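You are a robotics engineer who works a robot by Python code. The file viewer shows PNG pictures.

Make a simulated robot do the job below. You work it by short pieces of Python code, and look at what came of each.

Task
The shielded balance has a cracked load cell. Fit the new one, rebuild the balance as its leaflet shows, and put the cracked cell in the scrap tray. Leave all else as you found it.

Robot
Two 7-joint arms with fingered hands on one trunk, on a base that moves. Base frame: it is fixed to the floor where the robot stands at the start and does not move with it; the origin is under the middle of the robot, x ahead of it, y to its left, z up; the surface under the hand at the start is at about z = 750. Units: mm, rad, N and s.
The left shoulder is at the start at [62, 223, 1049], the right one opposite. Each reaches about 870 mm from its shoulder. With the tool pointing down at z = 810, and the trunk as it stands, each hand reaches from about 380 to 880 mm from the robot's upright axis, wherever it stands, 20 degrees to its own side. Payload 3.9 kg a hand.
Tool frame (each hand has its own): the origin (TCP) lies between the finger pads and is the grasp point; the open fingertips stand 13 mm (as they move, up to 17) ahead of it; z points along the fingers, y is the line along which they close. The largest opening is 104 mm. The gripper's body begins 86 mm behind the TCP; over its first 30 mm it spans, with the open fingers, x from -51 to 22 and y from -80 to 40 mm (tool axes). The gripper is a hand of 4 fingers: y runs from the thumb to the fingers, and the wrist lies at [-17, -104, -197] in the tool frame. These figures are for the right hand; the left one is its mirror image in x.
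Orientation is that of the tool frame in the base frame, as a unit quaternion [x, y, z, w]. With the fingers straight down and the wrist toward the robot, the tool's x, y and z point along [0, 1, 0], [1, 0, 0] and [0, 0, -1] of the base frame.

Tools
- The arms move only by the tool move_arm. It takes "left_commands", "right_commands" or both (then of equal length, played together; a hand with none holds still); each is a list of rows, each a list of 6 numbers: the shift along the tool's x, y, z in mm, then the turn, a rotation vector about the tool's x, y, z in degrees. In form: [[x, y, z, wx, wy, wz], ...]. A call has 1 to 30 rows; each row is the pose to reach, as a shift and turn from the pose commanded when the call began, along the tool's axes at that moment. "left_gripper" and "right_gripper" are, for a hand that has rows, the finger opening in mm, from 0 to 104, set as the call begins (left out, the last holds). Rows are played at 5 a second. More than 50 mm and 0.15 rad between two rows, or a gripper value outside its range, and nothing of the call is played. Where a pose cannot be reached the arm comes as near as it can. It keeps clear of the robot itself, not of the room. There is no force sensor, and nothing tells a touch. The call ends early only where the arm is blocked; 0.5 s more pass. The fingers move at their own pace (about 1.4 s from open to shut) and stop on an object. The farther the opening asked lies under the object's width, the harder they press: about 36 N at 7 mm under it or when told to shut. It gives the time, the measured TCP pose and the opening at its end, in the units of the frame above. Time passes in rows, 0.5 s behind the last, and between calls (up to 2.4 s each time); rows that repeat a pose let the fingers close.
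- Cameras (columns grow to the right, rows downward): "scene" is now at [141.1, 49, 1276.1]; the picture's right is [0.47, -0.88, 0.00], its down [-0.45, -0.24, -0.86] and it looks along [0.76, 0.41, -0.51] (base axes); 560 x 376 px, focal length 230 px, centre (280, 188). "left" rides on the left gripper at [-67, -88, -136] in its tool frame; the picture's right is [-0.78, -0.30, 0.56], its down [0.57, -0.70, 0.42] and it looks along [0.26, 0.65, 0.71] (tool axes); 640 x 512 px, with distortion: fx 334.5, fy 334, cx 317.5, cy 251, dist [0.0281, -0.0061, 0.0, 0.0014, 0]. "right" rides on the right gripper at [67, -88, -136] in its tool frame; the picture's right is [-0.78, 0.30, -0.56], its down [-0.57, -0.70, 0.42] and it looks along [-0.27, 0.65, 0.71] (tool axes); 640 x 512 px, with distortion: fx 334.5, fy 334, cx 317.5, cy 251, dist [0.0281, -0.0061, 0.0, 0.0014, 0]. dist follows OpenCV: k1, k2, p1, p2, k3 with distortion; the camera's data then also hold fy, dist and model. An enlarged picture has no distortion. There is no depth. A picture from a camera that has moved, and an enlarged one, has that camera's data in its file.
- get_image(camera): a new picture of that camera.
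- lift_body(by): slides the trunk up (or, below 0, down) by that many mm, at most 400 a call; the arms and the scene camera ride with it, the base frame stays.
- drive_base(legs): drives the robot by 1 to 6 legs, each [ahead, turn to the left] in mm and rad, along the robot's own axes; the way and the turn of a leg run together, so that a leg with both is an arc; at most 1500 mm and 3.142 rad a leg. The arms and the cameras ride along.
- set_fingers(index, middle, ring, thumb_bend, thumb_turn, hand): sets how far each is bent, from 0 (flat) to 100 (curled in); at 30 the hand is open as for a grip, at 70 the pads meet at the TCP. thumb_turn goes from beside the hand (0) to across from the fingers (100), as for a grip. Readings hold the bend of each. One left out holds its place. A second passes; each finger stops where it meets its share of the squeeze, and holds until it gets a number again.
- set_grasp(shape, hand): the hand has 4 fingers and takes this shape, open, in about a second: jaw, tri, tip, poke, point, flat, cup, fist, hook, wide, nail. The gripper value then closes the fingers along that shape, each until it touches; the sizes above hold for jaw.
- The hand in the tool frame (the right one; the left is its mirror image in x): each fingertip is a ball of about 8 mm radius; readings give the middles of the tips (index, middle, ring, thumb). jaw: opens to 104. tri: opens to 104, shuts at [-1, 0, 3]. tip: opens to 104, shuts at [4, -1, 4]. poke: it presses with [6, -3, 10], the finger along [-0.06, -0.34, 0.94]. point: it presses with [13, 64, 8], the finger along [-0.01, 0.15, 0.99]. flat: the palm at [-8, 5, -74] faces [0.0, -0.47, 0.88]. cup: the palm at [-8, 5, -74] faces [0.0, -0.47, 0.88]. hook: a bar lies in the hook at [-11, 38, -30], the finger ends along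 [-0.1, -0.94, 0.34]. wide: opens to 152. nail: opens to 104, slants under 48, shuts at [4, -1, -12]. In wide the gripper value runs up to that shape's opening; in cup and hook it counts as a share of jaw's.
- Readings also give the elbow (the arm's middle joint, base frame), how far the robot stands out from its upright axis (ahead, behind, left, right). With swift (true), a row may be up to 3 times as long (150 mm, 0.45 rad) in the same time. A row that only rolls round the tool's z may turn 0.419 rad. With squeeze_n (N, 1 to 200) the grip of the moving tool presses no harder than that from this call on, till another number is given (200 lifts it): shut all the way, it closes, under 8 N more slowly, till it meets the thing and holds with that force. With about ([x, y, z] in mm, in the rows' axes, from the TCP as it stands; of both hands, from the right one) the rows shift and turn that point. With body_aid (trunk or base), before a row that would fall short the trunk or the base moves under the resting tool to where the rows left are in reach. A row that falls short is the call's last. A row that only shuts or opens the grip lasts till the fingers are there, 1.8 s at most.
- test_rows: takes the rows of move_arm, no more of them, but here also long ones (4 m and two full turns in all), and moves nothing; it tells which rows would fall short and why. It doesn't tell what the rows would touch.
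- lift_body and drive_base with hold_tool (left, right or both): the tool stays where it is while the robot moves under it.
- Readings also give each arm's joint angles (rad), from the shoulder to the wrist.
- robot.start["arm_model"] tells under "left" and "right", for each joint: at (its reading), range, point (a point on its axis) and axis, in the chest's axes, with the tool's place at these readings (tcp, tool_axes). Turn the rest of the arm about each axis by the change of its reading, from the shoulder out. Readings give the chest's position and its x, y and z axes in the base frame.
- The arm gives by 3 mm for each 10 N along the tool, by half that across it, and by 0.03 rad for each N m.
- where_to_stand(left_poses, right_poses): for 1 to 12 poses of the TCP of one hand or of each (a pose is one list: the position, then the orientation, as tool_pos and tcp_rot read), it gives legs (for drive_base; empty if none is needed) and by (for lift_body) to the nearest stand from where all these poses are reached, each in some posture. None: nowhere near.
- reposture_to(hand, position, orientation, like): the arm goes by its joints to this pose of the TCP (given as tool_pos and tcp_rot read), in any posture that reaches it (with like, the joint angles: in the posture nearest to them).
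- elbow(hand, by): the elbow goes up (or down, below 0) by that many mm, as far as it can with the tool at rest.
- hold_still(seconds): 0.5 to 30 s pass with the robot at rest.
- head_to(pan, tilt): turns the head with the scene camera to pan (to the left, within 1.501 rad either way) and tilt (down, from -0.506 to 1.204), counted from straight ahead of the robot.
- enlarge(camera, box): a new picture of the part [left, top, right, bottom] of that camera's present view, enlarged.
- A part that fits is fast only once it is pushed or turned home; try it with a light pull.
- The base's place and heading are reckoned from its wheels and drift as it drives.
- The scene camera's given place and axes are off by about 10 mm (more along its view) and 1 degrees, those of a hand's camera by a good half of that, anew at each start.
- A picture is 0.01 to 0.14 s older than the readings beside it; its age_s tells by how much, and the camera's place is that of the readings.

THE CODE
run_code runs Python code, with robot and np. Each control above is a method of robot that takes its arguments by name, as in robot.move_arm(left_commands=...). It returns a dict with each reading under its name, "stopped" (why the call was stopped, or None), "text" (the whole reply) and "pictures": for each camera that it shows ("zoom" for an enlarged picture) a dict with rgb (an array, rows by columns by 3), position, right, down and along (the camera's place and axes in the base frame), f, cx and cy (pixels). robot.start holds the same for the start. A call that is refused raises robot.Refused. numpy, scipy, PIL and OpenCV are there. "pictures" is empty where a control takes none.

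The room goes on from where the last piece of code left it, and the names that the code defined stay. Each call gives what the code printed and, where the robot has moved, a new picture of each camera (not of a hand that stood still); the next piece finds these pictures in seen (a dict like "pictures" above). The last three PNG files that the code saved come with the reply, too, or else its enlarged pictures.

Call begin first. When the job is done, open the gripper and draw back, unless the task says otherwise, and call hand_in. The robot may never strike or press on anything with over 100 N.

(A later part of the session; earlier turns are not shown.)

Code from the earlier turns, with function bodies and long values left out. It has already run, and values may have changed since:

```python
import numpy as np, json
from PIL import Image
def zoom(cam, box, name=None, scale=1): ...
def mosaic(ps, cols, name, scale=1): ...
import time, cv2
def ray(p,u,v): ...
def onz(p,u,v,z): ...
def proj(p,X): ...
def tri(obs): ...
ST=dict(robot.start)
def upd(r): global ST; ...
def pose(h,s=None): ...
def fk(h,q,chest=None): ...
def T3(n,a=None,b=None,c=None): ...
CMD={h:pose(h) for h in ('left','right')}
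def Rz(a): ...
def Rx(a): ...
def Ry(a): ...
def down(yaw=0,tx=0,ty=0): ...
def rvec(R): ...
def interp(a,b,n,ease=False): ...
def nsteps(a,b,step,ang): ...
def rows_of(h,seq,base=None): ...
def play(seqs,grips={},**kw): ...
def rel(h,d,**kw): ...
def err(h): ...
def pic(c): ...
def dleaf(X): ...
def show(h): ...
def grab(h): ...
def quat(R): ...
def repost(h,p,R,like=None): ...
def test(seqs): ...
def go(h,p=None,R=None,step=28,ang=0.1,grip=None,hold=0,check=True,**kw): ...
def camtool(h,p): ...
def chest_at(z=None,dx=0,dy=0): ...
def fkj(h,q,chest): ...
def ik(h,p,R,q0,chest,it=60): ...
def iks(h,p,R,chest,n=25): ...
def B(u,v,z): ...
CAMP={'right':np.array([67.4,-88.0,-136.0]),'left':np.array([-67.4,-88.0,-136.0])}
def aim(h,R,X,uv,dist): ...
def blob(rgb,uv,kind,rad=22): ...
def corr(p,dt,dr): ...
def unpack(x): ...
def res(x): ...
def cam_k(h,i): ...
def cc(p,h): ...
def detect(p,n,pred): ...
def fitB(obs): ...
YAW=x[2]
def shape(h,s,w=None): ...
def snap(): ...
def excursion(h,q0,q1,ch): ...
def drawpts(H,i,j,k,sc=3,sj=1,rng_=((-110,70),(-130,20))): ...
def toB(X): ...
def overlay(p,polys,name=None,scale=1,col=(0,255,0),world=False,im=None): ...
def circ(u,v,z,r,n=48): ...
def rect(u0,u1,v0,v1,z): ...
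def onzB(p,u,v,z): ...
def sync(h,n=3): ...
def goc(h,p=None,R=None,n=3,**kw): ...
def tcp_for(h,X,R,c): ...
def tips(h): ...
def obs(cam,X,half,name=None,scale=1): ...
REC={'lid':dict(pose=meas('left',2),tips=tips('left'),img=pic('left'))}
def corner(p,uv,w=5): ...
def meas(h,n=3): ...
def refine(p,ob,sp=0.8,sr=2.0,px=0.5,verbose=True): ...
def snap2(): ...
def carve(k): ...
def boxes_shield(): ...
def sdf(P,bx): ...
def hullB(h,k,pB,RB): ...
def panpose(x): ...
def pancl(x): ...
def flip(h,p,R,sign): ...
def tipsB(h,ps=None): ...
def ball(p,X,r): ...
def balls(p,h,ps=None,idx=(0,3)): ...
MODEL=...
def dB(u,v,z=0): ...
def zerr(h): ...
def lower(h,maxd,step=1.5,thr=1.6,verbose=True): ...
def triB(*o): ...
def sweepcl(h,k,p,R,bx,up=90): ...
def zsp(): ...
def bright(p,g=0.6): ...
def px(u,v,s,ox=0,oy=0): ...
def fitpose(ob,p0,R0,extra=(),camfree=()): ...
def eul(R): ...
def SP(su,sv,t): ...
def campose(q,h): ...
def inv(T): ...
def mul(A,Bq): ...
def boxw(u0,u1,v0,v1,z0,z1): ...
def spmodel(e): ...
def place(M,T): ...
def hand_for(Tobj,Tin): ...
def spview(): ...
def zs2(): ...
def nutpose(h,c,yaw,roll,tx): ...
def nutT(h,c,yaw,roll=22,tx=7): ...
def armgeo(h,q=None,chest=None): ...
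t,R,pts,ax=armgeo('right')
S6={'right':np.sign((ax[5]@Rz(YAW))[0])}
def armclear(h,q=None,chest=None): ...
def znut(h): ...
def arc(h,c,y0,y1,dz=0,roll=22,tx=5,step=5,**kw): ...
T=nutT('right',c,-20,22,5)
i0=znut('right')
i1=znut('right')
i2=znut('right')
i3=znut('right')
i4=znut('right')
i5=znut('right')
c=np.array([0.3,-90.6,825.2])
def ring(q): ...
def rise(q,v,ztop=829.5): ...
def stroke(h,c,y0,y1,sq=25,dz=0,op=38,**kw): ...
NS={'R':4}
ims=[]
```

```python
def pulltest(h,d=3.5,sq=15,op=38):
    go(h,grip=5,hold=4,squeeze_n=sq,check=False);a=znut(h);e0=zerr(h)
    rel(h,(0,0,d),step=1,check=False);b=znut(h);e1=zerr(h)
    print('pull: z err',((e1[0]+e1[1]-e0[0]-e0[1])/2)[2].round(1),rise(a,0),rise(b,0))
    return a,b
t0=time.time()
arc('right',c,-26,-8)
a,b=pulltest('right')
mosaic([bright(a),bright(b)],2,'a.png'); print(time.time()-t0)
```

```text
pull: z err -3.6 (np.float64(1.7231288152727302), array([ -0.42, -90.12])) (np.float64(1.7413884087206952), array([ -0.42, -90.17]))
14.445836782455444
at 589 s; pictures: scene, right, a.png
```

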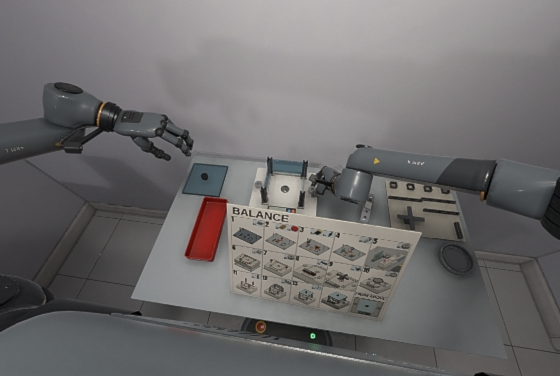

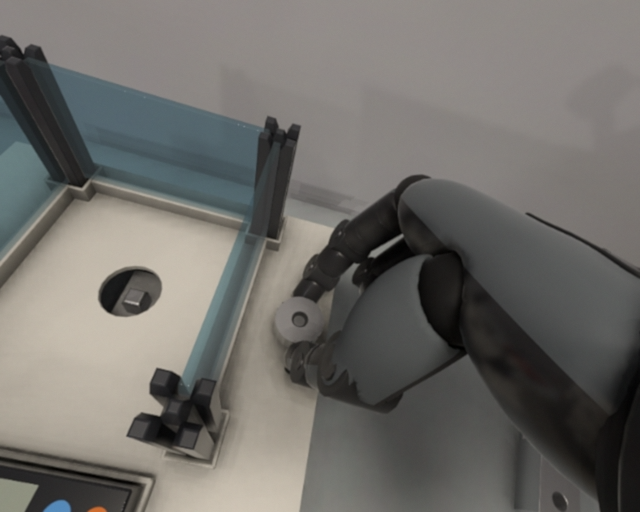

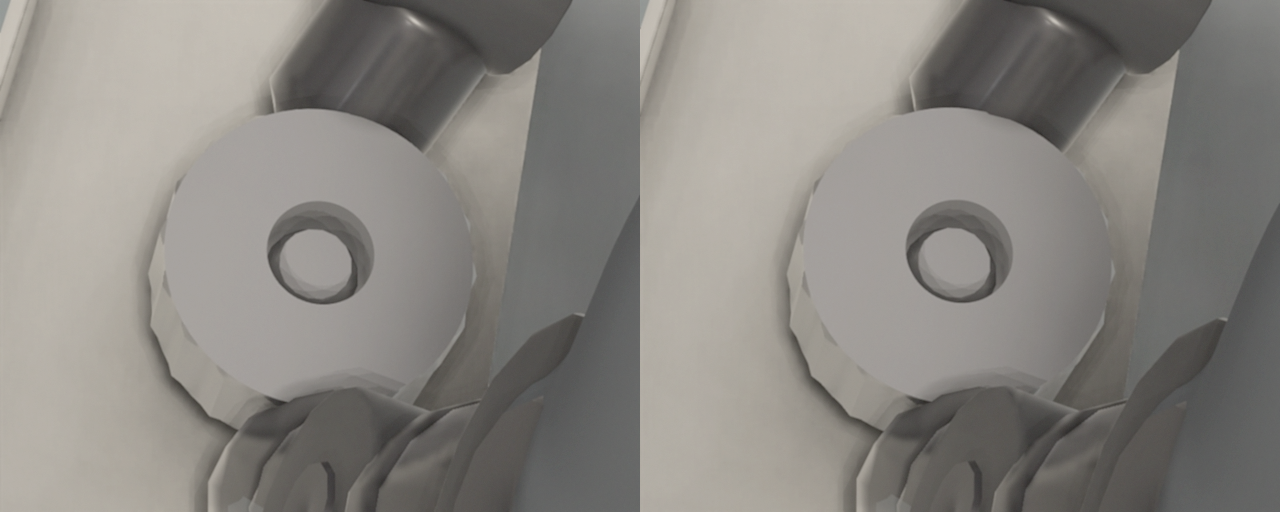

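```python
def pulltest(h,d=3.5,sq=15):
    go(h,grip=5,hold=4,squeeze_n=sq,check=False);a=znut(h);e0=zerr(h)
    rel(h,(0,0,d),step=1,check=False);b=znut(h);e1=zerr(h)
    return a,b,((e1[0]+e1[1]-e0[0]-e0[1])/2)[2]
def stroke(h,c,y0,y1,sq=20,dz=0,op=38,**kw):
    go(h,grip=5,hold=2,squeeze_n=sq,check=False)
    arc(h,c,y0,y1,dz=dz,step=5,**kw);e_=err(h)[0];w=ST[h+'_width']
    go(h,grip=op,hold=2,check=False)
    arc(h,np.array(c)+[0,0,dz],y1,y0,step=7,**kw)
    return w,e_
t0=time.time()
rel('right',(0,0,-3.5),check=False);go('right',grip=38,hold=3,check=False)
c=np.array([0.0,-90.6,826.0])
arc('right',c,-8,-26)
ims=[]
for j in range(3):
    for k in range(5):
        w,e_=stroke('right',c,-26,14);NS['R']+=1;c[2]+=0.14
    a,b,ze=pulltest('right');ims.append(b);print(NS['R'],w,e_,round(ze,1),time.time()-t0)
    if ze>-1.5: break
    rel('right',(0,0,-3.5),check=False);go('right',grip=38,hold=3,check=False)
mosaic([bright(i) for i in ims],3,'a.png')
```

```text
18 20.6 [ 1.24 -2.47 -0.46] -3.3 104.78728413581848
23 22.5 [ 0.34 -2.37 -1.56] -1.6 186.95107102394104
28 19.0 [ 0.24 -0.27 -0.96] -3.4 298.33177375793457
at 719 s; pictures: scene, right, a.png
```

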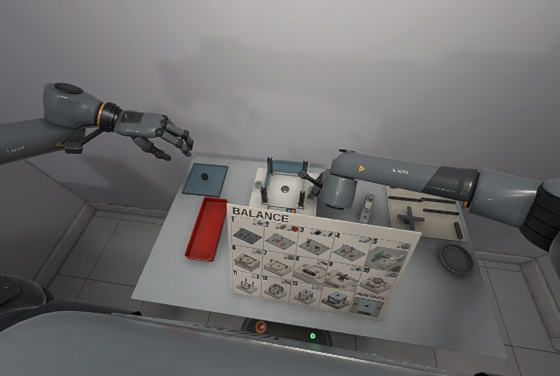

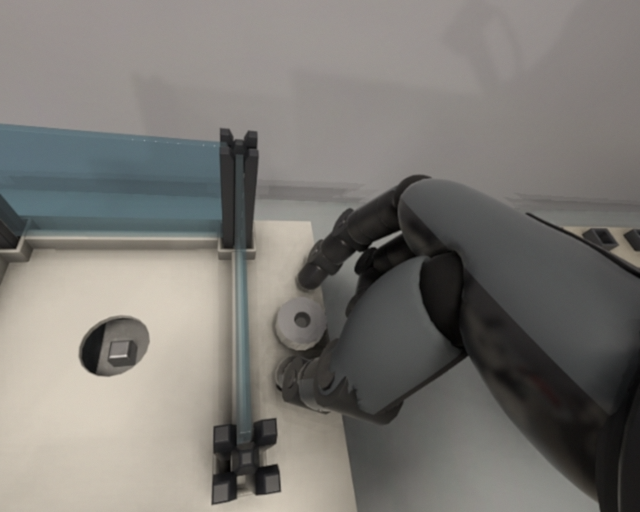

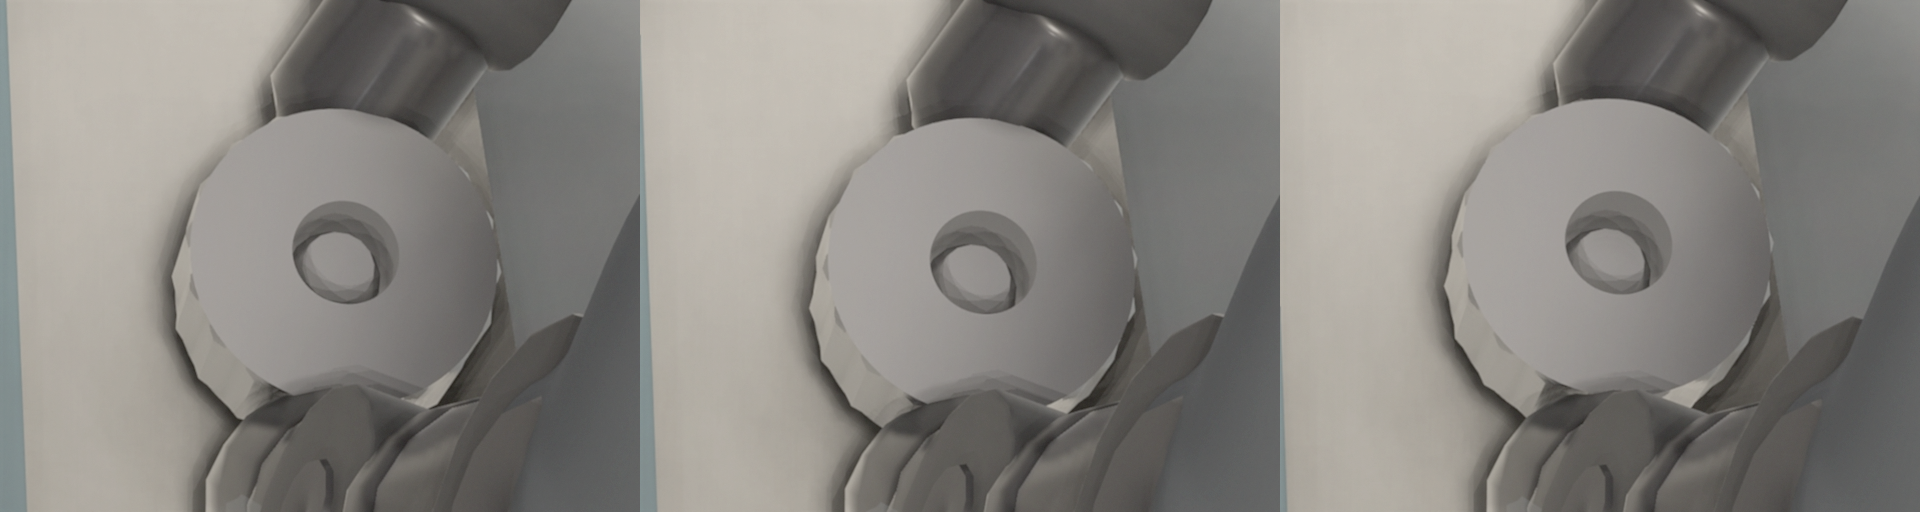

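```python
go('left',B(-20,290,1160),down(YAW-70,0))
flip('left',B(-10,270,1160),down(YAW+5),-1);show('left')
shape('left','tip',39);print(tips('left'))
cl=np.array([0,90,825.2])
T=nutT('left',cl,5,22,5)
go('left',T[0]+dB(0,30,140),T[1]);show('left')
go('left',T[0]+dB(0,10,60),T[1],step=15);show('left')
goc('left',T[0]+dB(0,0,18),T[1],step=10);show('left');print(tipsB('left')[[0,3]])
for y in (-26,-20,14,20,25):
    T2=nutT('left',cl,y,22,5);print(y,test({'left':interp(CMD['left'],T2,8)})[1][:60],{k:int(v) for k,v in armclear('left',ik('left',*T2,ST['left_joint angles'],chest_at())).items()})
a=cc(zoom('left',[215,210,455,402]),'left')
Image.fromarray(overlay(bright(a),MODEL[1:]+balls(a,'left'),scale=1.3)).save('a.png')
```

```text
flip [ 0.98  1.85 -0.91  1.94 -1.63  0.97 -2.53] [ 53.   7. 714.]
left tcp [ 667.   762.5 1160.9] err [0.65 0.01 0.9 ] [ 0.16  0.02 -0.18] w 48.9 q [ 0.94  1.85 -0.85  1.94 -1.62  0.98 -2.54] elbow [245.5, 884.6, 1381.6] {'wrist': 335, 'fore': 400, 'upper': 338, 'hand': 297, 'cam': 288} chest [172.0, 377.0, 1288.6]
[[-8.7, 26.2, 4.1], [11.2, -4.5, -46.1], [29.7, -7.7, -54.5], [-0.3, -28.0, 2.4]]
left tcp [694.3 621.1 964.4] err [-0.05  1.48 -1.9 ] [ 0.02 -0.08  0.06] w 36.4 q [ 0.72  1.35 -1.02  1.75 -1.71  0.59 -2.54] elbow [328.8, 877.2, 1259.6] {'wrist': 150, 'fore': 216, 'upper': 326, 'hand': 142, 'cam': 130} chest [171.5, 377.0, 1293.0]
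left tcp [698.8 599.6 885.9] err [ 2.2  -0.15 -0.4 ] [ 0.12 -0.14  0.15] w 36.4 q [ 0.68  1.17 -1.09  1.61 -1.87  0.51 -2.48] elbow [350.7, 856.1, 1212.6] {'wrist': 100, 'fore': 168, 'upper': 300, 'hand': 107, 'cam': 82} chest [171.5, 377.0, 1293.0]
left tcp [697.4 590.3 843.5] err [-0.33  0.49 -0.8 ] [-0.07  0.13 -0.14] w 36.4 q [ 0.65  1.08 -1.13  1.51 -1.9   0.45 -2.51] elbow [352.9, 846.2, 1188.6] {'wrist': 88, 'fore': 152, 'upper': 283, 'hand': 94, 'cam': 74} chest [171.7, 376.9, 1293.0]
[[ 26.55  83.5  840.63]
 [-26.6   96.75 843.9 ]]
-26 every row is in reach
left fingertips at the last pose, as n {'wrist': 20, 'fore': 82, 'upper': 266, 'hand': 28, 'cam': 87}
-20 every row is in reach
left fingertips at the last pose, as n {'wrist': 30, 'fore': 95, 'upper': 271, 'hand': 39, 'cam': 83}
14 every row is in reach
left fingertips at the last pose, as n {'wrist': 88, 'fore': 152, 'upper': 283, 'hand': 94, 'cam': 74}
20 every row is in reach
left fingertips at the last pose, as n {'wrist': 88, 'fore': 152, 'upper': 283, 'hand': 94, 'cam': 74}
25 every row is in reach
left fingertips at the last pose, as n {'wrist': 88, 'fore': 152, 'upper': 283, 'hand': 94, 'cam': 74}
at 737 s; pictures: scene, left, a.png
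```

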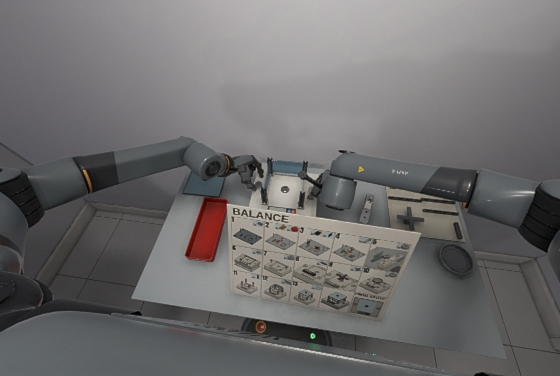

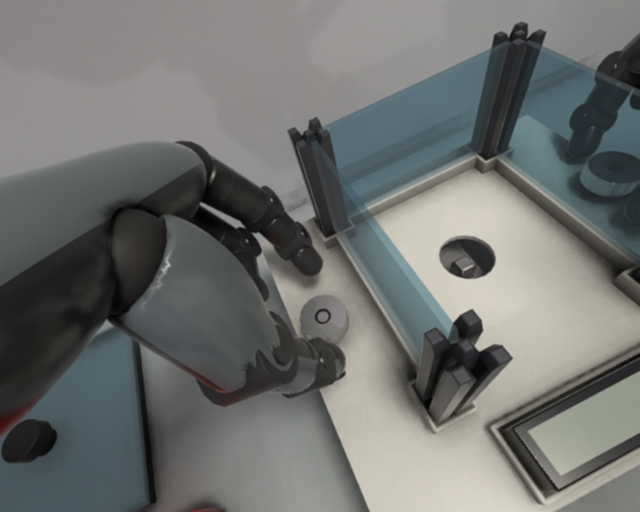

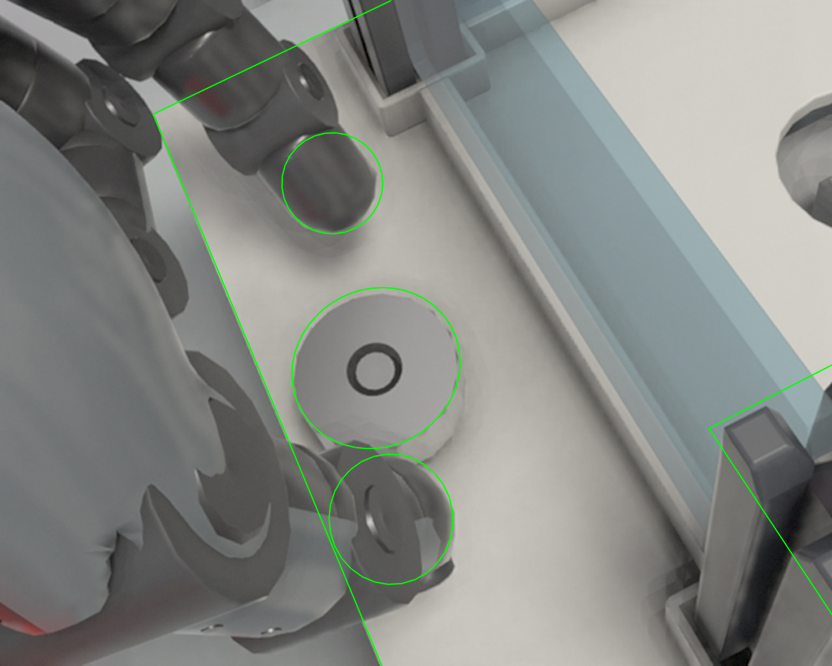

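```python
cl=np.array([-0.5,90.3,825.6])
T=nutT('left',cl,5,22,5);goc('left',*T,step=4)
arc('left',cl,5,14);show('left')
j0=znut('left')
go('left',grip=5,hold=4,squeeze_n=25,check=False);print(ST['left_width'],tipsB('left')[[0,3]]);j1=znut('left')
arc('left',cl,14,4,step=3);j2=znut('left')
arc('left',cl,4,-26,step=4);show('left');j3=znut('left')
go('left',grip=38,hold=3,check=False);j4=znut('left')
arc('left',cl,-26,14,step=6);j5=znut('left');show('left');NS['L']=1
mosaic([bright(i) for i in(j0,j1,j2,j3,j4,j5)],3,'a.png',0.8)
```

```text
left tcp [699.1 590.4 828.7] err [1.13 0.59 2.  ] [-0.35 -0.4   0.05] w 37.7 q [ 0.62  1.02 -1.13  1.38 -1.56  0.42 -3.02] elbow [356.7, 836.8, 1172.1] {'wrist': 101, 'fore': 160, 'upper': 272, 'hand': 113, 'cam': 76} chest [171.4, 377.3, 1294.1]
19.7 [[ 15.54  84.29 825.1 ]
 [-13.9  100.94 825.68]]
left tcp [692.2 591.4 828. ] err [-2.23  1.46  1.3 ] [-0.35 -0.05 -0.24] w 19.1 q [ 0.46  0.96 -0.88  1.71 -2.69  0.85 -1.54] elbow [331.5, 831.2, 1144.5] {'wrist': 21, 'fore': 83, 'upper': 268, 'hand': 28, 'cam': 85} chest [170.0, 376.7, 1292.7]
left tcp [700.1 590.  827.9] err [2.13 0.19 1.2 ] [-0.33 -0.34  0.36] w 43.2 q [ 0.62  1.02 -1.14  1.38 -1.56  0.41 -3.01] elbow [357.5, 836.1, 1172.2] {'wrist': 103, 'fore': 161, 'upper': 271, 'hand': 114, 'cam': 78} chest [171.7, 378.4, 1293.6]
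at 751 s; pictures: scene, right, left, a.png
```

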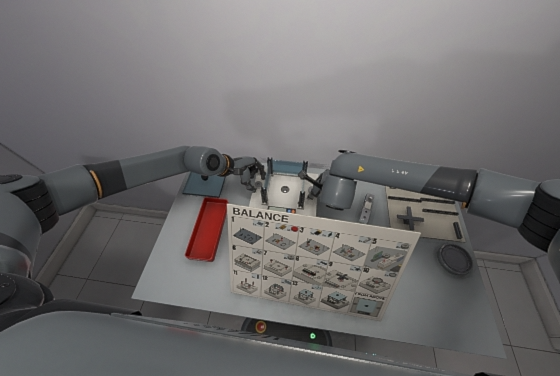

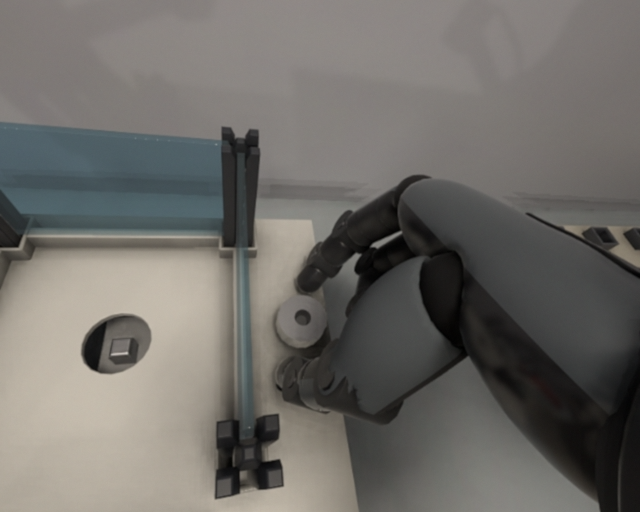

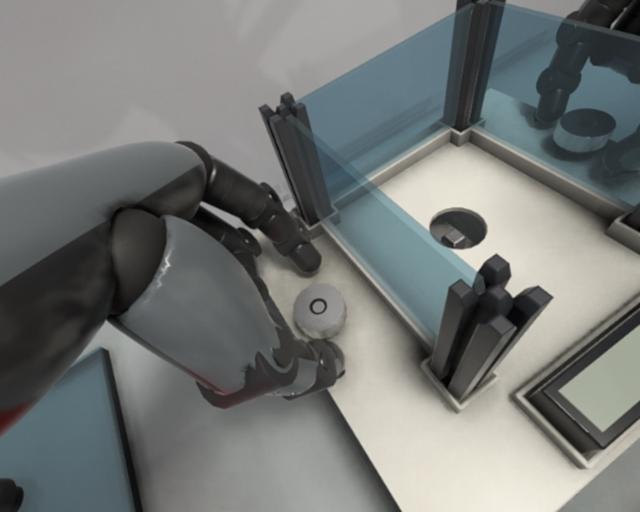

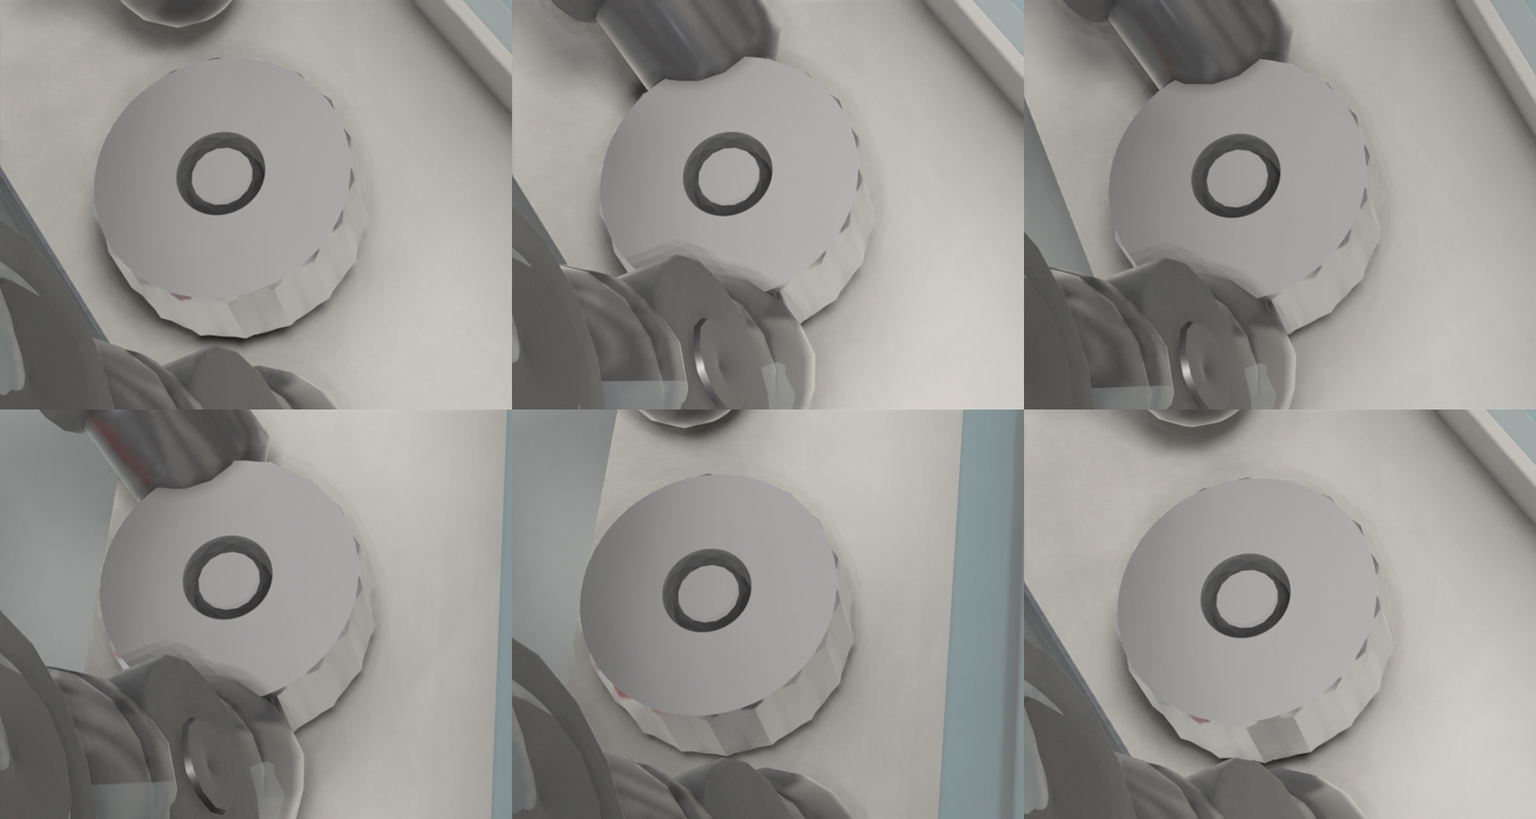

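```python
CC={'right':c.copy(),'left':cl.copy()}
YR={'right':(-26,14),'left':(11,-26)}
def seqarc(h,c,y0,y1,n,dz=0): return [nutT(h,np.array(c)+[0,0,dz*i/n],y0+(y1-y0)*i/n,22,5) for i in range(1,n+1)]
def holdrows(hs,n,grip,**kw): return play({h:[CMD[h]]*n for h in hs},{h:grip for h in hs},**kw)
def strokes(hs,n,direction=1,sq=20,pitch=1.3):
    for k in range(n):
        holdrows(hs,3,5,squeeze_n=sq)
        yr={h:YR[h][::direction] for h in hs}
        dz={h:direction*pitch*abs(YR[h][0]-YR[h][1])/360 for h in hs}
        play({h:seqarc(h,CC[h],*yr[h],8,dz[h]) for h in hs})
        out={h:(ST[h+'_width'],err(h)[0].round(1).tolist()) for h in hs}
        for h in hs:
            CC[h][2]+=dz[h];NS[h[0].upper()]+=direction
            assert 15<ST[h+'_width']<26,(h,ST[h+'_width'])
        holdrows(hs,3,38)
        play({h:seqarc(h,CC[h],*yr[h][::-1],6) for h in hs})
        for h in hs: assert min(armclear(h).values())>10,armclear(h)
    return out
arc('left',cl,14,11)
t0=time.time();ims=[]
for j in range(3):
    o=strokes(['right','left'],6)
    a,b,ze=pulltest('right');ims+=[b,znut('left')];print(NS,o,round(ze,1),round(time.time()-t0))
    if ze>-1.0: break
    rel('right',(0,0,-3.5),check=False);go('right',grip=38,hold=3,check=False)
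mosaic([bright(i) for i in ims[0::2]+ims[1::2]],len(ims)//2,'a.png',0.7)
```

```text
{'R': 34, 'L': 7} {'right': (21.2, [-0.2, -0.7, -2.1]), 'left': (20.0, [-1.4, -0.2, 0.6])} -2.7 132
{'R': 40, 'L': 13} {'right': (19.9, [-0.7, -1.0, -1.7]), 'left': (20.1, [0.8, -1.0, -0.4])} -0.7 278
at 856 s; pictures: scene, right, left, a.png
```

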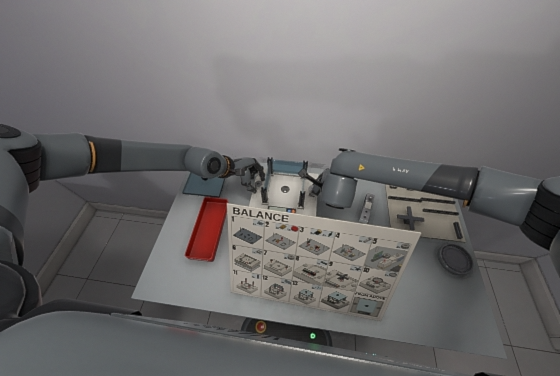

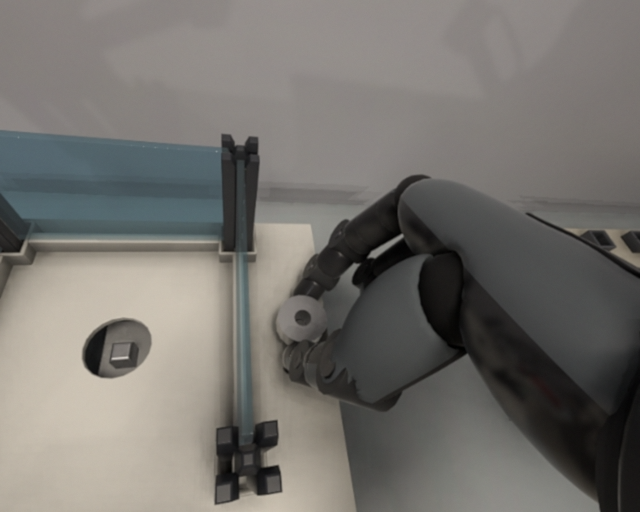

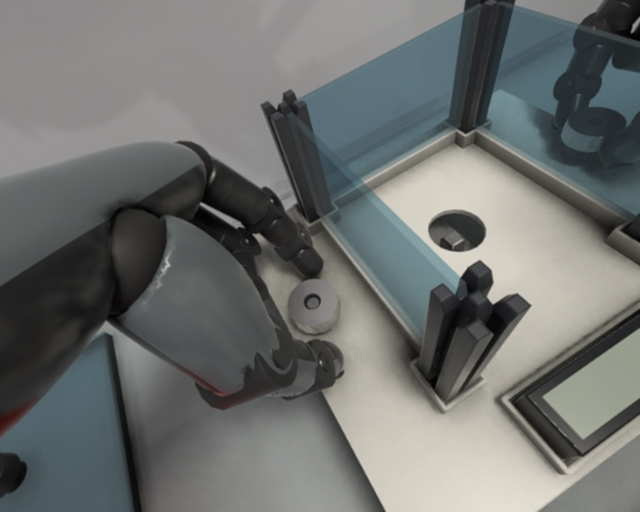

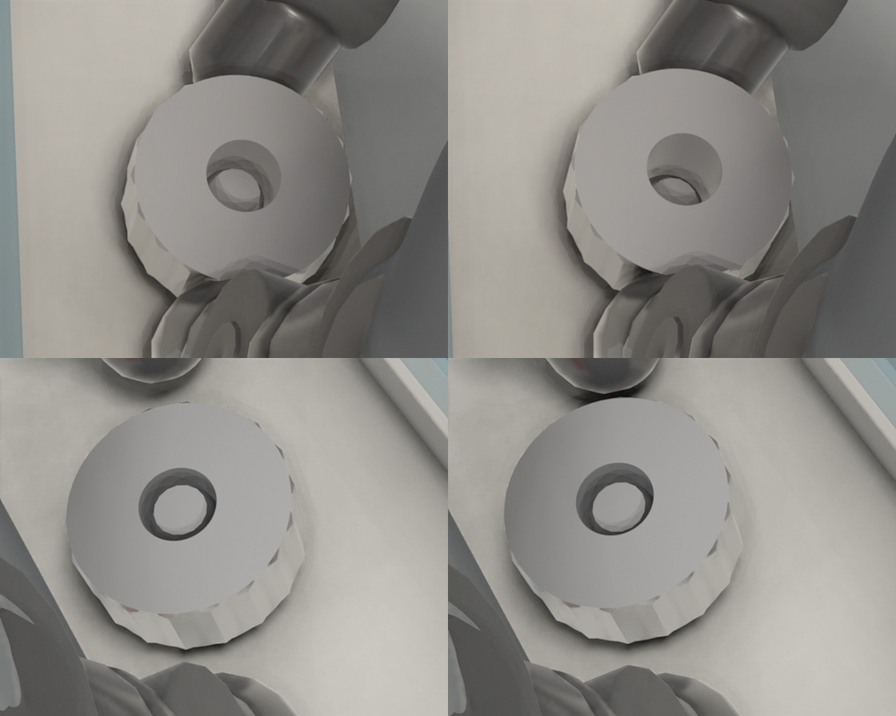

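```python
REC['nutR']=dict(cmd=CMD['right'],c=CC['right'].copy(),z=znut('right'))
print(CC)
rel('right',(0,0,14),step=2.5);a=znut('right');show('right')
cR=CC['right']+[0,0,3.5+14]
go('right',*nutT('right',cR+[0,-10,40],-10,22,5),step=10)
go('right',*nutT('right',(-10,-250,960),-10,22,5),step=20);show('right')
go('right',*nutT('right',(-45,-515,930),-10,22,5),step=20);show('right')
goc('right',*nutT('right',(-45,-515,775),-10,22,5),step=15);show('right');b=znut('right')
d=lower('right',16);c_=znut('right')
mosaic([bright(i) for i in (a,b,c_)],3,'a.png',0.7)
```

```text
{'right': array([  0.  , -90.6 , 829.83]), 'left': array([ -0.5,  90.3, 827.2])}
right tcp [717.7 399.8 845.3] err [ 1.27 -0.35 -3.13] [-0.09  0.43 -0.34] w 19.6 q [ 1.02  0.76 -1.44  1.64 -2.64  0.99 -1.08] elbow [529.1, 54.5, 1199.5] {'wrist': 29, 'fore': 74, 'upper': 158, 'hand': 36, 'cam': 91} chest [170.6, 377.3, 1292.3]
right tcp [727.6 238.8 958.4] err [ 1.72 -1.91 -2.7 ] [-0.03  0.47 -0.36] w 19.6 q [ 1.19  1.42 -1.56  1.86 -2.02  0.51 -1.83] elbow [446.6, -68.5, 1321.3] {'wrist': 107, 'fore': 174, 'upper': 311, 'hand': 108, 'cam': 130} chest [170.3, 377.1, 1292.3]
Traceback (most recent call last):
  File "code71", line 8, in <module>
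    go('right',*nutT('right',(-45,-515,930),-10,22,5),step=20);show('right')
    ~~^^^^^^^^^^^^^^^^^^^^^^^^^^^^^^^^^^^^^^^^^^^^^^^^^^^^^^^^
  File "code12", line 20, in go
    if not ok: raise RuntimeError(t)
               ^^^^^^^^^^^^^^^^^^^^^
RuntimeError: right hand would fall short: row 11, 12, 13, 14 (row 11: joint 7 at its end (1 is at the shoulder); short by 9.0 mm and 0.035 rad; another posture of the arm reaches the last pose; with body_aid the robot looks for a place from which the rows are in reach)
right fingertips at the last pose, as now bent (base frame): [[737.0, -20.0, 927.0], [720.0, -60.0, 979.0], [718.0, -79.0, 978.0], [701.0, -26.0, 928.0]]
at 861 s; pictures: scene, right, 1172_zoom.png, 1175_zoom.png
```

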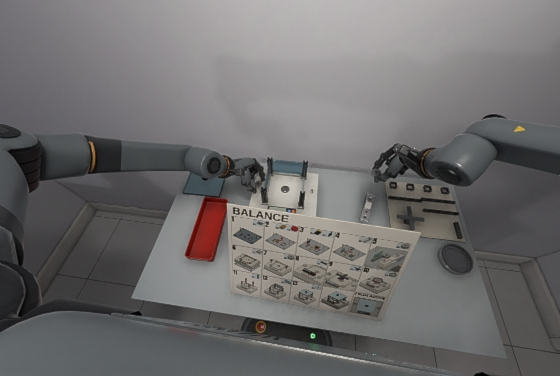

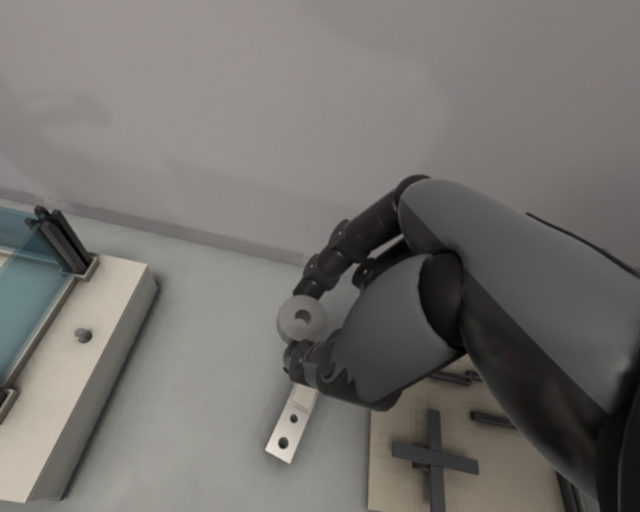

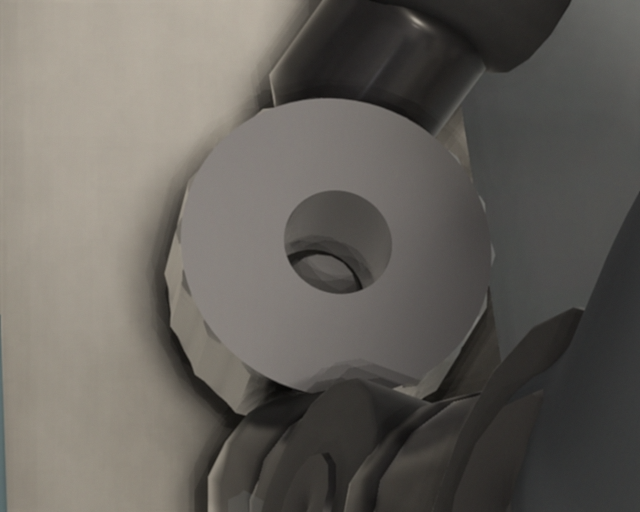

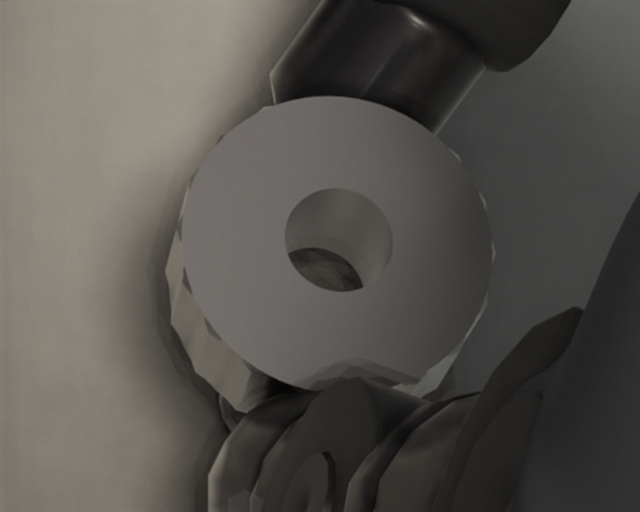

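```python
sync('right')
go('right',*nutT('right',(-30,-515,930),-38,22,5),step=20);show('right')
goc('right',*nutT('right',(-30,-515,774),-38,22,5),step=15);show('right');b=znut('right')
d=lower('right',16);c_=znut('right')
rel('right',(0,0,max(0,d-0.5)),check=False);go('right',grip=40,hold=4,check=False)
REC['nutR_park']=dict(pose=meas('right',3),z=znut('right'))
rel('right',(0,0,30),step=6);rel('right',(0,0,120));show('right')
mosaic([bright(i) for i in (b,c_,REC['nutR_park']['z'])],3,'a.png',0.7)
```

```text
right tcp [732.7 -24.5 931.4] err [-0.63  0.22  0.3 ] [0.22 0.15 0.23] w 19.6 q [ 0.99  1.73 -1.67  1.62 -1.69  0.23 -2.02] elbow [363.8, -108.5, 1347.1] {'wrist': 214, 'fore': 282, 'upper': 335, 'hand': 215, 'cam': 181} chest [170.9, 376.1, 1296.4]
right tcp [733.8 -23.8 776.1] err [0.47 0.92 1.  ] [0.22 0.15 0.23] w 19.6 q [ 0.74  1.34 -1.56  1.25 -2.18  0.1  -1.58] elbow [417.6, -85.1, 1241.2] {'wrist': 185, 'fore': 235, 'upper': 286, 'hand': 200, 'cam': 174} chest [171.0, 376.8, 1289.0]
lower [(773.6, -0.2), (772.1, 0.5), (770.6, 0.7), (769.1, 1.4), (767.6, 0.7), (766.1, 0.5), (764.6, 2.1)] xy err [0.49 0.63]
right tcp [732.5 -23.8 920.6] err [-0.83  0.92  4.43] [0.22 0.15 0.23] w 41.1 q [ 1.06  1.71 -1.76  1.61 -1.72  0.21 -1.98] elbow [369.4, -108.5, 1344.2] {'wrist': 209, 'fore': 277, 'upper': 329, 'hand': 210, 'cam': 175} chest [172.1, 377.2, 1289.5]
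at 883 s; pictures: scene, right, a.png
```

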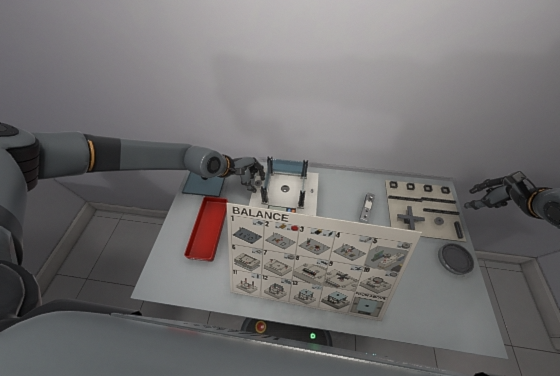

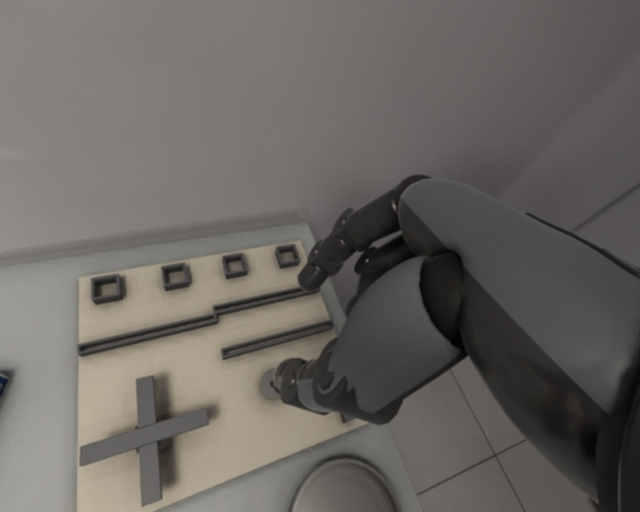

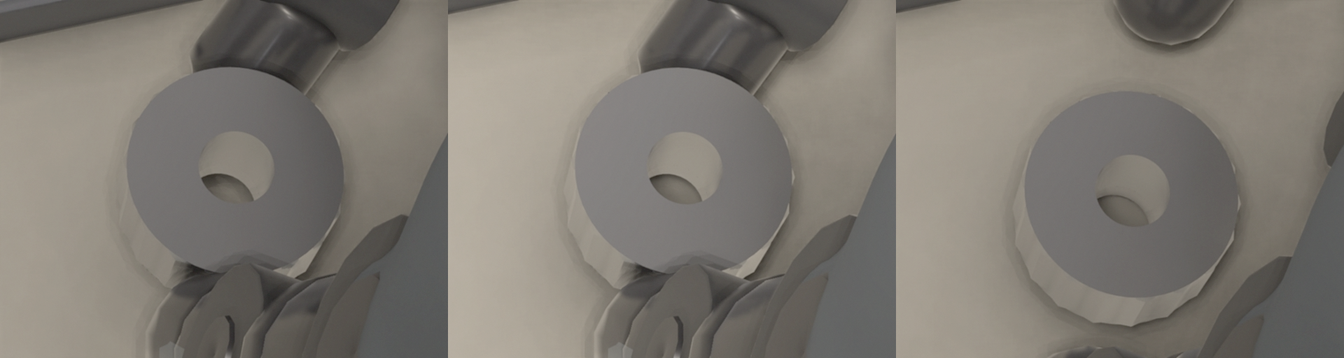

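```python
def recentre(h,y):
    sync(h,2);go(h,*nutT(h,CC[h],y,22,5),check=False,hold=1)
t0=time.time()
for j in range(3):
    recentre('left',11)
    o=strokes(['left'],8);print(NS,o,round(time.time()-t0))
recentre('left',11)
a,b,ze=pulltest('left');print(ze)
mosaic([bright(i) for i in (a,b)],2,'a.png',0.7)
```

```text
{'R': 40, 'L': 21} {'left': (21.0, [-0.9, 0.8, -3.0])} 162
{'R': 40, 'L': 29} {'left': (20.2, [0.7, -1.0, -0.0])} 263
{'R': 40, 'L': 37} {'left': (17.3, [0.4, -2.0, -0.3])} 358
-2.7105868201323915
at 1070 s; pictures: scene, left, a.png
```

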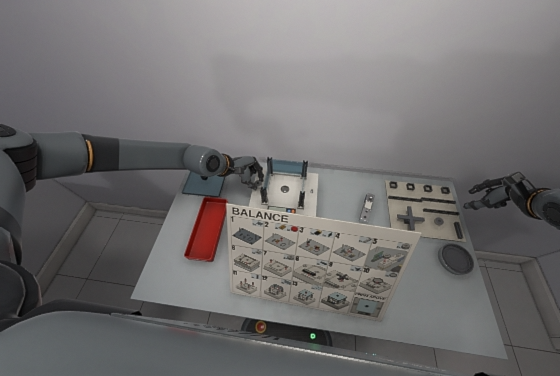

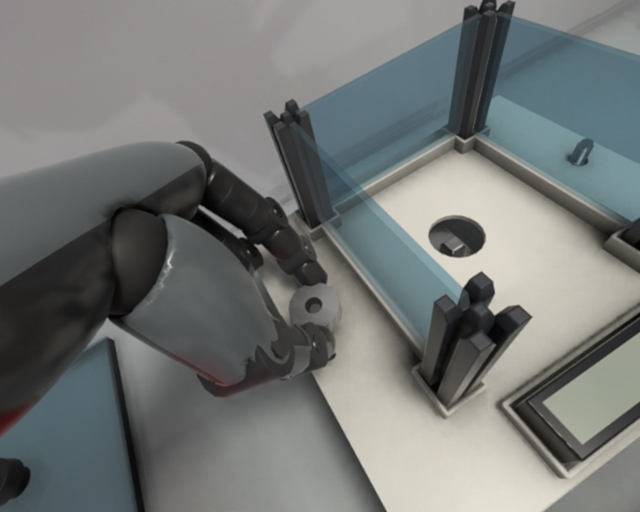

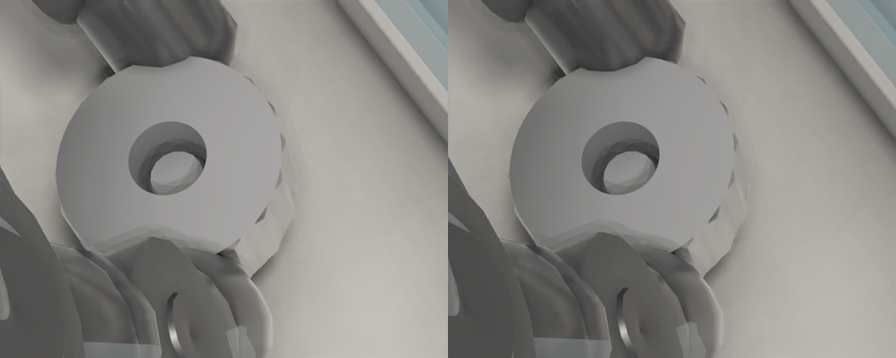

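```python
CC['left'][2]-=1.5
ims=[]
for j in range(4):
    rel('left',(0,0,-3.5),check=False);go('left',grip=38,hold=3,check=False);recentre('left',11)
    o=strokes(['left'],3)
    a,b,ze=pulltest('left');ims.append(b);print(NS,o,ze)
    if ze>-1.2: break
print(CC)
mosaic([bright(i) for i in ims],len(ims),'a.png',0.7)
```

```text
{'R': 40, 'L': 40} {'left': (19.8, [-0.4, -0.2, -1.4])} -1.2970700249678657
{'R': 40, 'L': 43} {'left': (15.6, [1.8, 0.1, -0.5])} -2.0830129556953807
{'R': 40, 'L': 46} {'left': (18.1, [-0.0, -0.4, -0.5])} -0.18437601613618426
{'right': array([  0.  , -90.6 , 829.83]), 'left': array([ -0.5 ,  90.3 , 830.11])}
at 1157 s; pictures: scene, a.png
```

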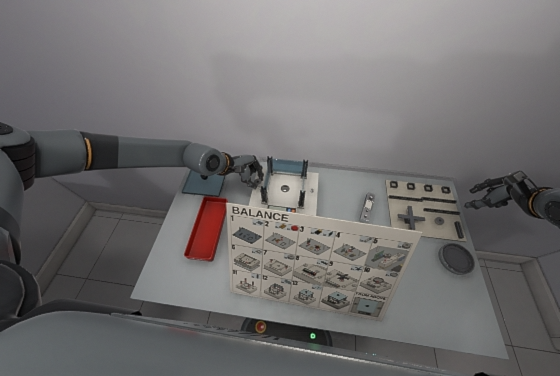

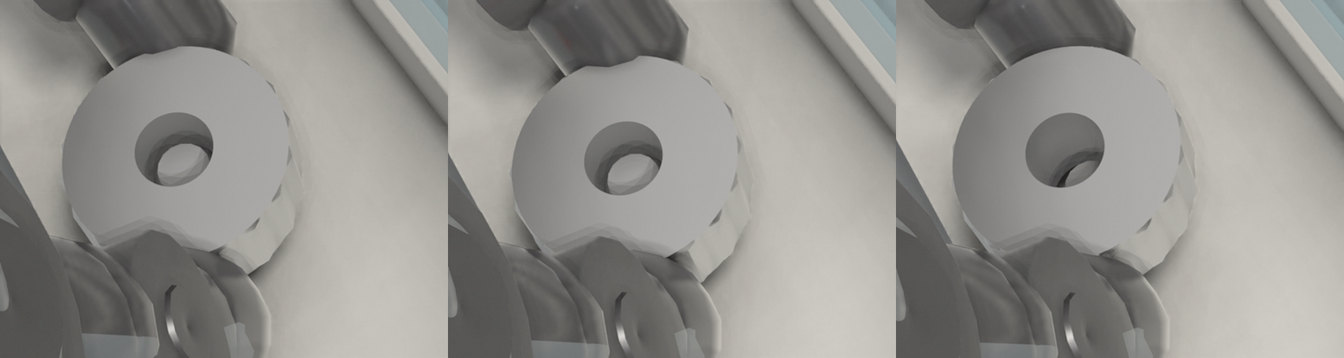

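```python
rel('left',(0,0,14),step=2.5);a=znut('left');sync('left')
go('left',*nutT('left',(0,105,890),-10,22,5),step=10)
go('left',*nutT('left',(-40,300,900),-30,22,5),step=20);show('left')
go('left',*nutT('left',(-140,340,880),-45,22,5),step=20);show('left')
goc('left',*nutT('left',(-140,340,770),-45,22,5),step=15);show('left');b=znut('left')
d=lower('left',16);c_=znut('left')
rel('left',(0,0,max(0,d-0.5)),check=False);go('left',grip=40,hold=4,check=False)
REC['nutL_park']=dict(pose=meas('left',3),z=znut('left'))
rel('left',(0,0,30),step=6);rel('left',(0,0,120));show('left')
mosaic([bright(i) for i in (a,b,c_,REC['nutL_park']['z'])],4,'a.png',0.6)
```

```text
left tcp [631.4 792.4 901.3] err [ 0.17 -1.34  0.2 ] [-0.19 -0.18 -0.08] w 17.9 q [ 0.97  1.67 -1.58  1.84 -2.28  0.35 -1.48] elbow [278.9, 889.5, 1331.3] {'wrist': 187, 'fore': 252, 'upper': 336, 'hand': 198, 'cam': 147} chest [172.8, 378.1, 1286.1]
left tcp [526.3 819.3 879.9] err [ 0.11 -2.26 -1.2 ] [-0.04  0.1  -0.07] w 17.9 q [ 0.69  1.85 -1.48  2.14 -2.84  0.55 -0.76] elbow [228.2, 886.9, 1352.8] {'wrist': 211, 'fore': 220, 'upper': 336, 'hand': 212, 'cam': 149} chest [172.8, 378.0, 1286.1]
left tcp [527.  821.4 772. ] err [ 0.81 -0.16  0.9 ] [-0.02  0.09 -0.17] w 17.9 q [-0.25  1.33 -0.5   1.8  -2.85  0.52 -1.22] elbow [174.3, 882.4, 1206.7] {'wrist': 188, 'fore': 233, 'upper': 348, 'hand': 204, 'cam': 148} chest [171.3, 378.8, 1287.2]
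lower [(769.6, -0.1), (768.1, -0.1), (766.6, -1.4), (765.1, 0.5), (763.6, -0.1), (762.1, -0.5), (760.6, 0.7), (759.1, 2.0)] xy err [-0.4  -2.89]
left tcp [526.3 816.9 909.6] err [ 0.11 -4.66 -1.03] [-0.17  0.02 -0.18] w 40.4 q [-0.59  1.92 -0.11  2.13 -2.65  0.52 -0.88] elbow [209.0, 884.7, 1369.2] {'wrist': 216, 'fore': 236, 'upper': 355, 'hand': 211, 'cam': 153} chest [173.0, 377.5, 1288.9]
at 1180 s; pictures: scene, left, a.png
```

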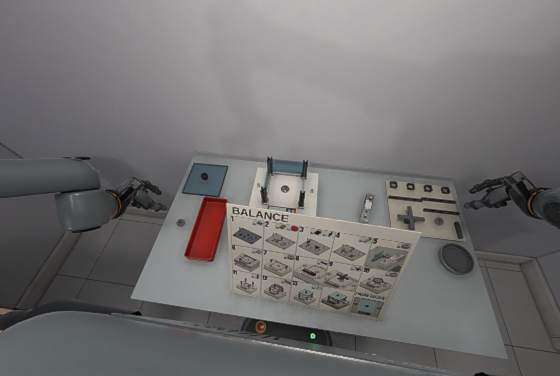

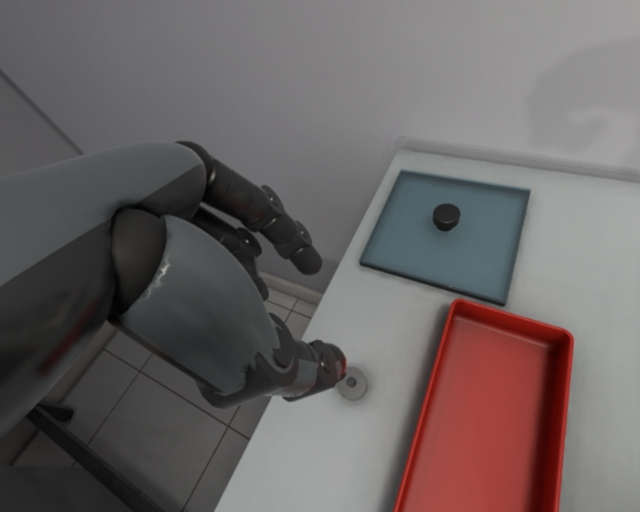

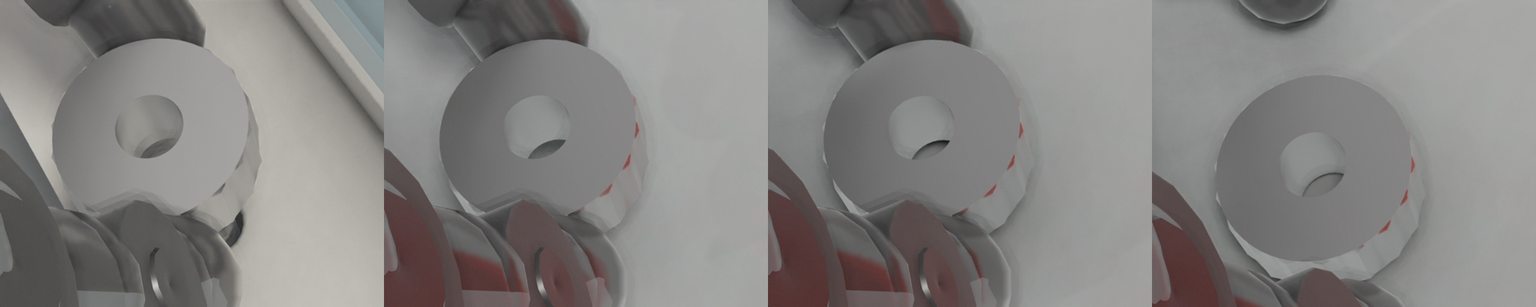

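```python
sync('left',1);go('left',B(-60,300,1100),down(YAW+20,0))
sync('right',1)
go('right',B(-40,-430,1010),down(YAW-15,10,5))
go('right',B(0,-370,900),down(YAW-12,12));meas('right',1);show('right')
C1=obs('right',B(-10,-287,770),70)
go('right',B(-40,-420,1160),down(YAW-5,0))
flip('right',B(-40,-440,1160),down(YAW+73),1)
shape('right','jaw',50)
go('right',B(-10,-310,900),down(YAW+73,0));meas('right',1);show('right')
C2=obs('right',B(-10,-287,770),70)
mosaic([C1,C2],2,'a.png',1.5)
```

```text
right tcp [750.7 126.5 904.9] err [ 2.37 -1.19  4.9 ] [ 0.37 -0.31 -0.13] w 41.1 q [ 1.2   1.34 -1.65  1.59 -1.9   0.71 -2.21] elbow [464.9, -60.5, 1311.6] {'wrist': 138, 'fore': 203, 'upper': 299, 'hand': 144, 'cam': 133} chest [173.1, 377.1, 1291.9]
flip [ 1.39  1.75 -1.59  1.49 -0.61  1.25  1.65] [ 53.   8. 770.]
right tcp [733.6 186.  898.1] err [ 1.96 -0.18 -1.9 ] [-0.22  0.14 -0.13] w 49.6 q [ 0.98  1.26 -1.55  1.4  -0.69  0.71  1.6 ] elbow [462.6, -55.7, 1260.0] {'wrist': 176, 'fore': 184, 'upper': 273, 'hand': 160, 'cam': 98} chest [171.6, 376.9, 1288.3]
at 1200 s; pictures: scene, right, left, a.png
```

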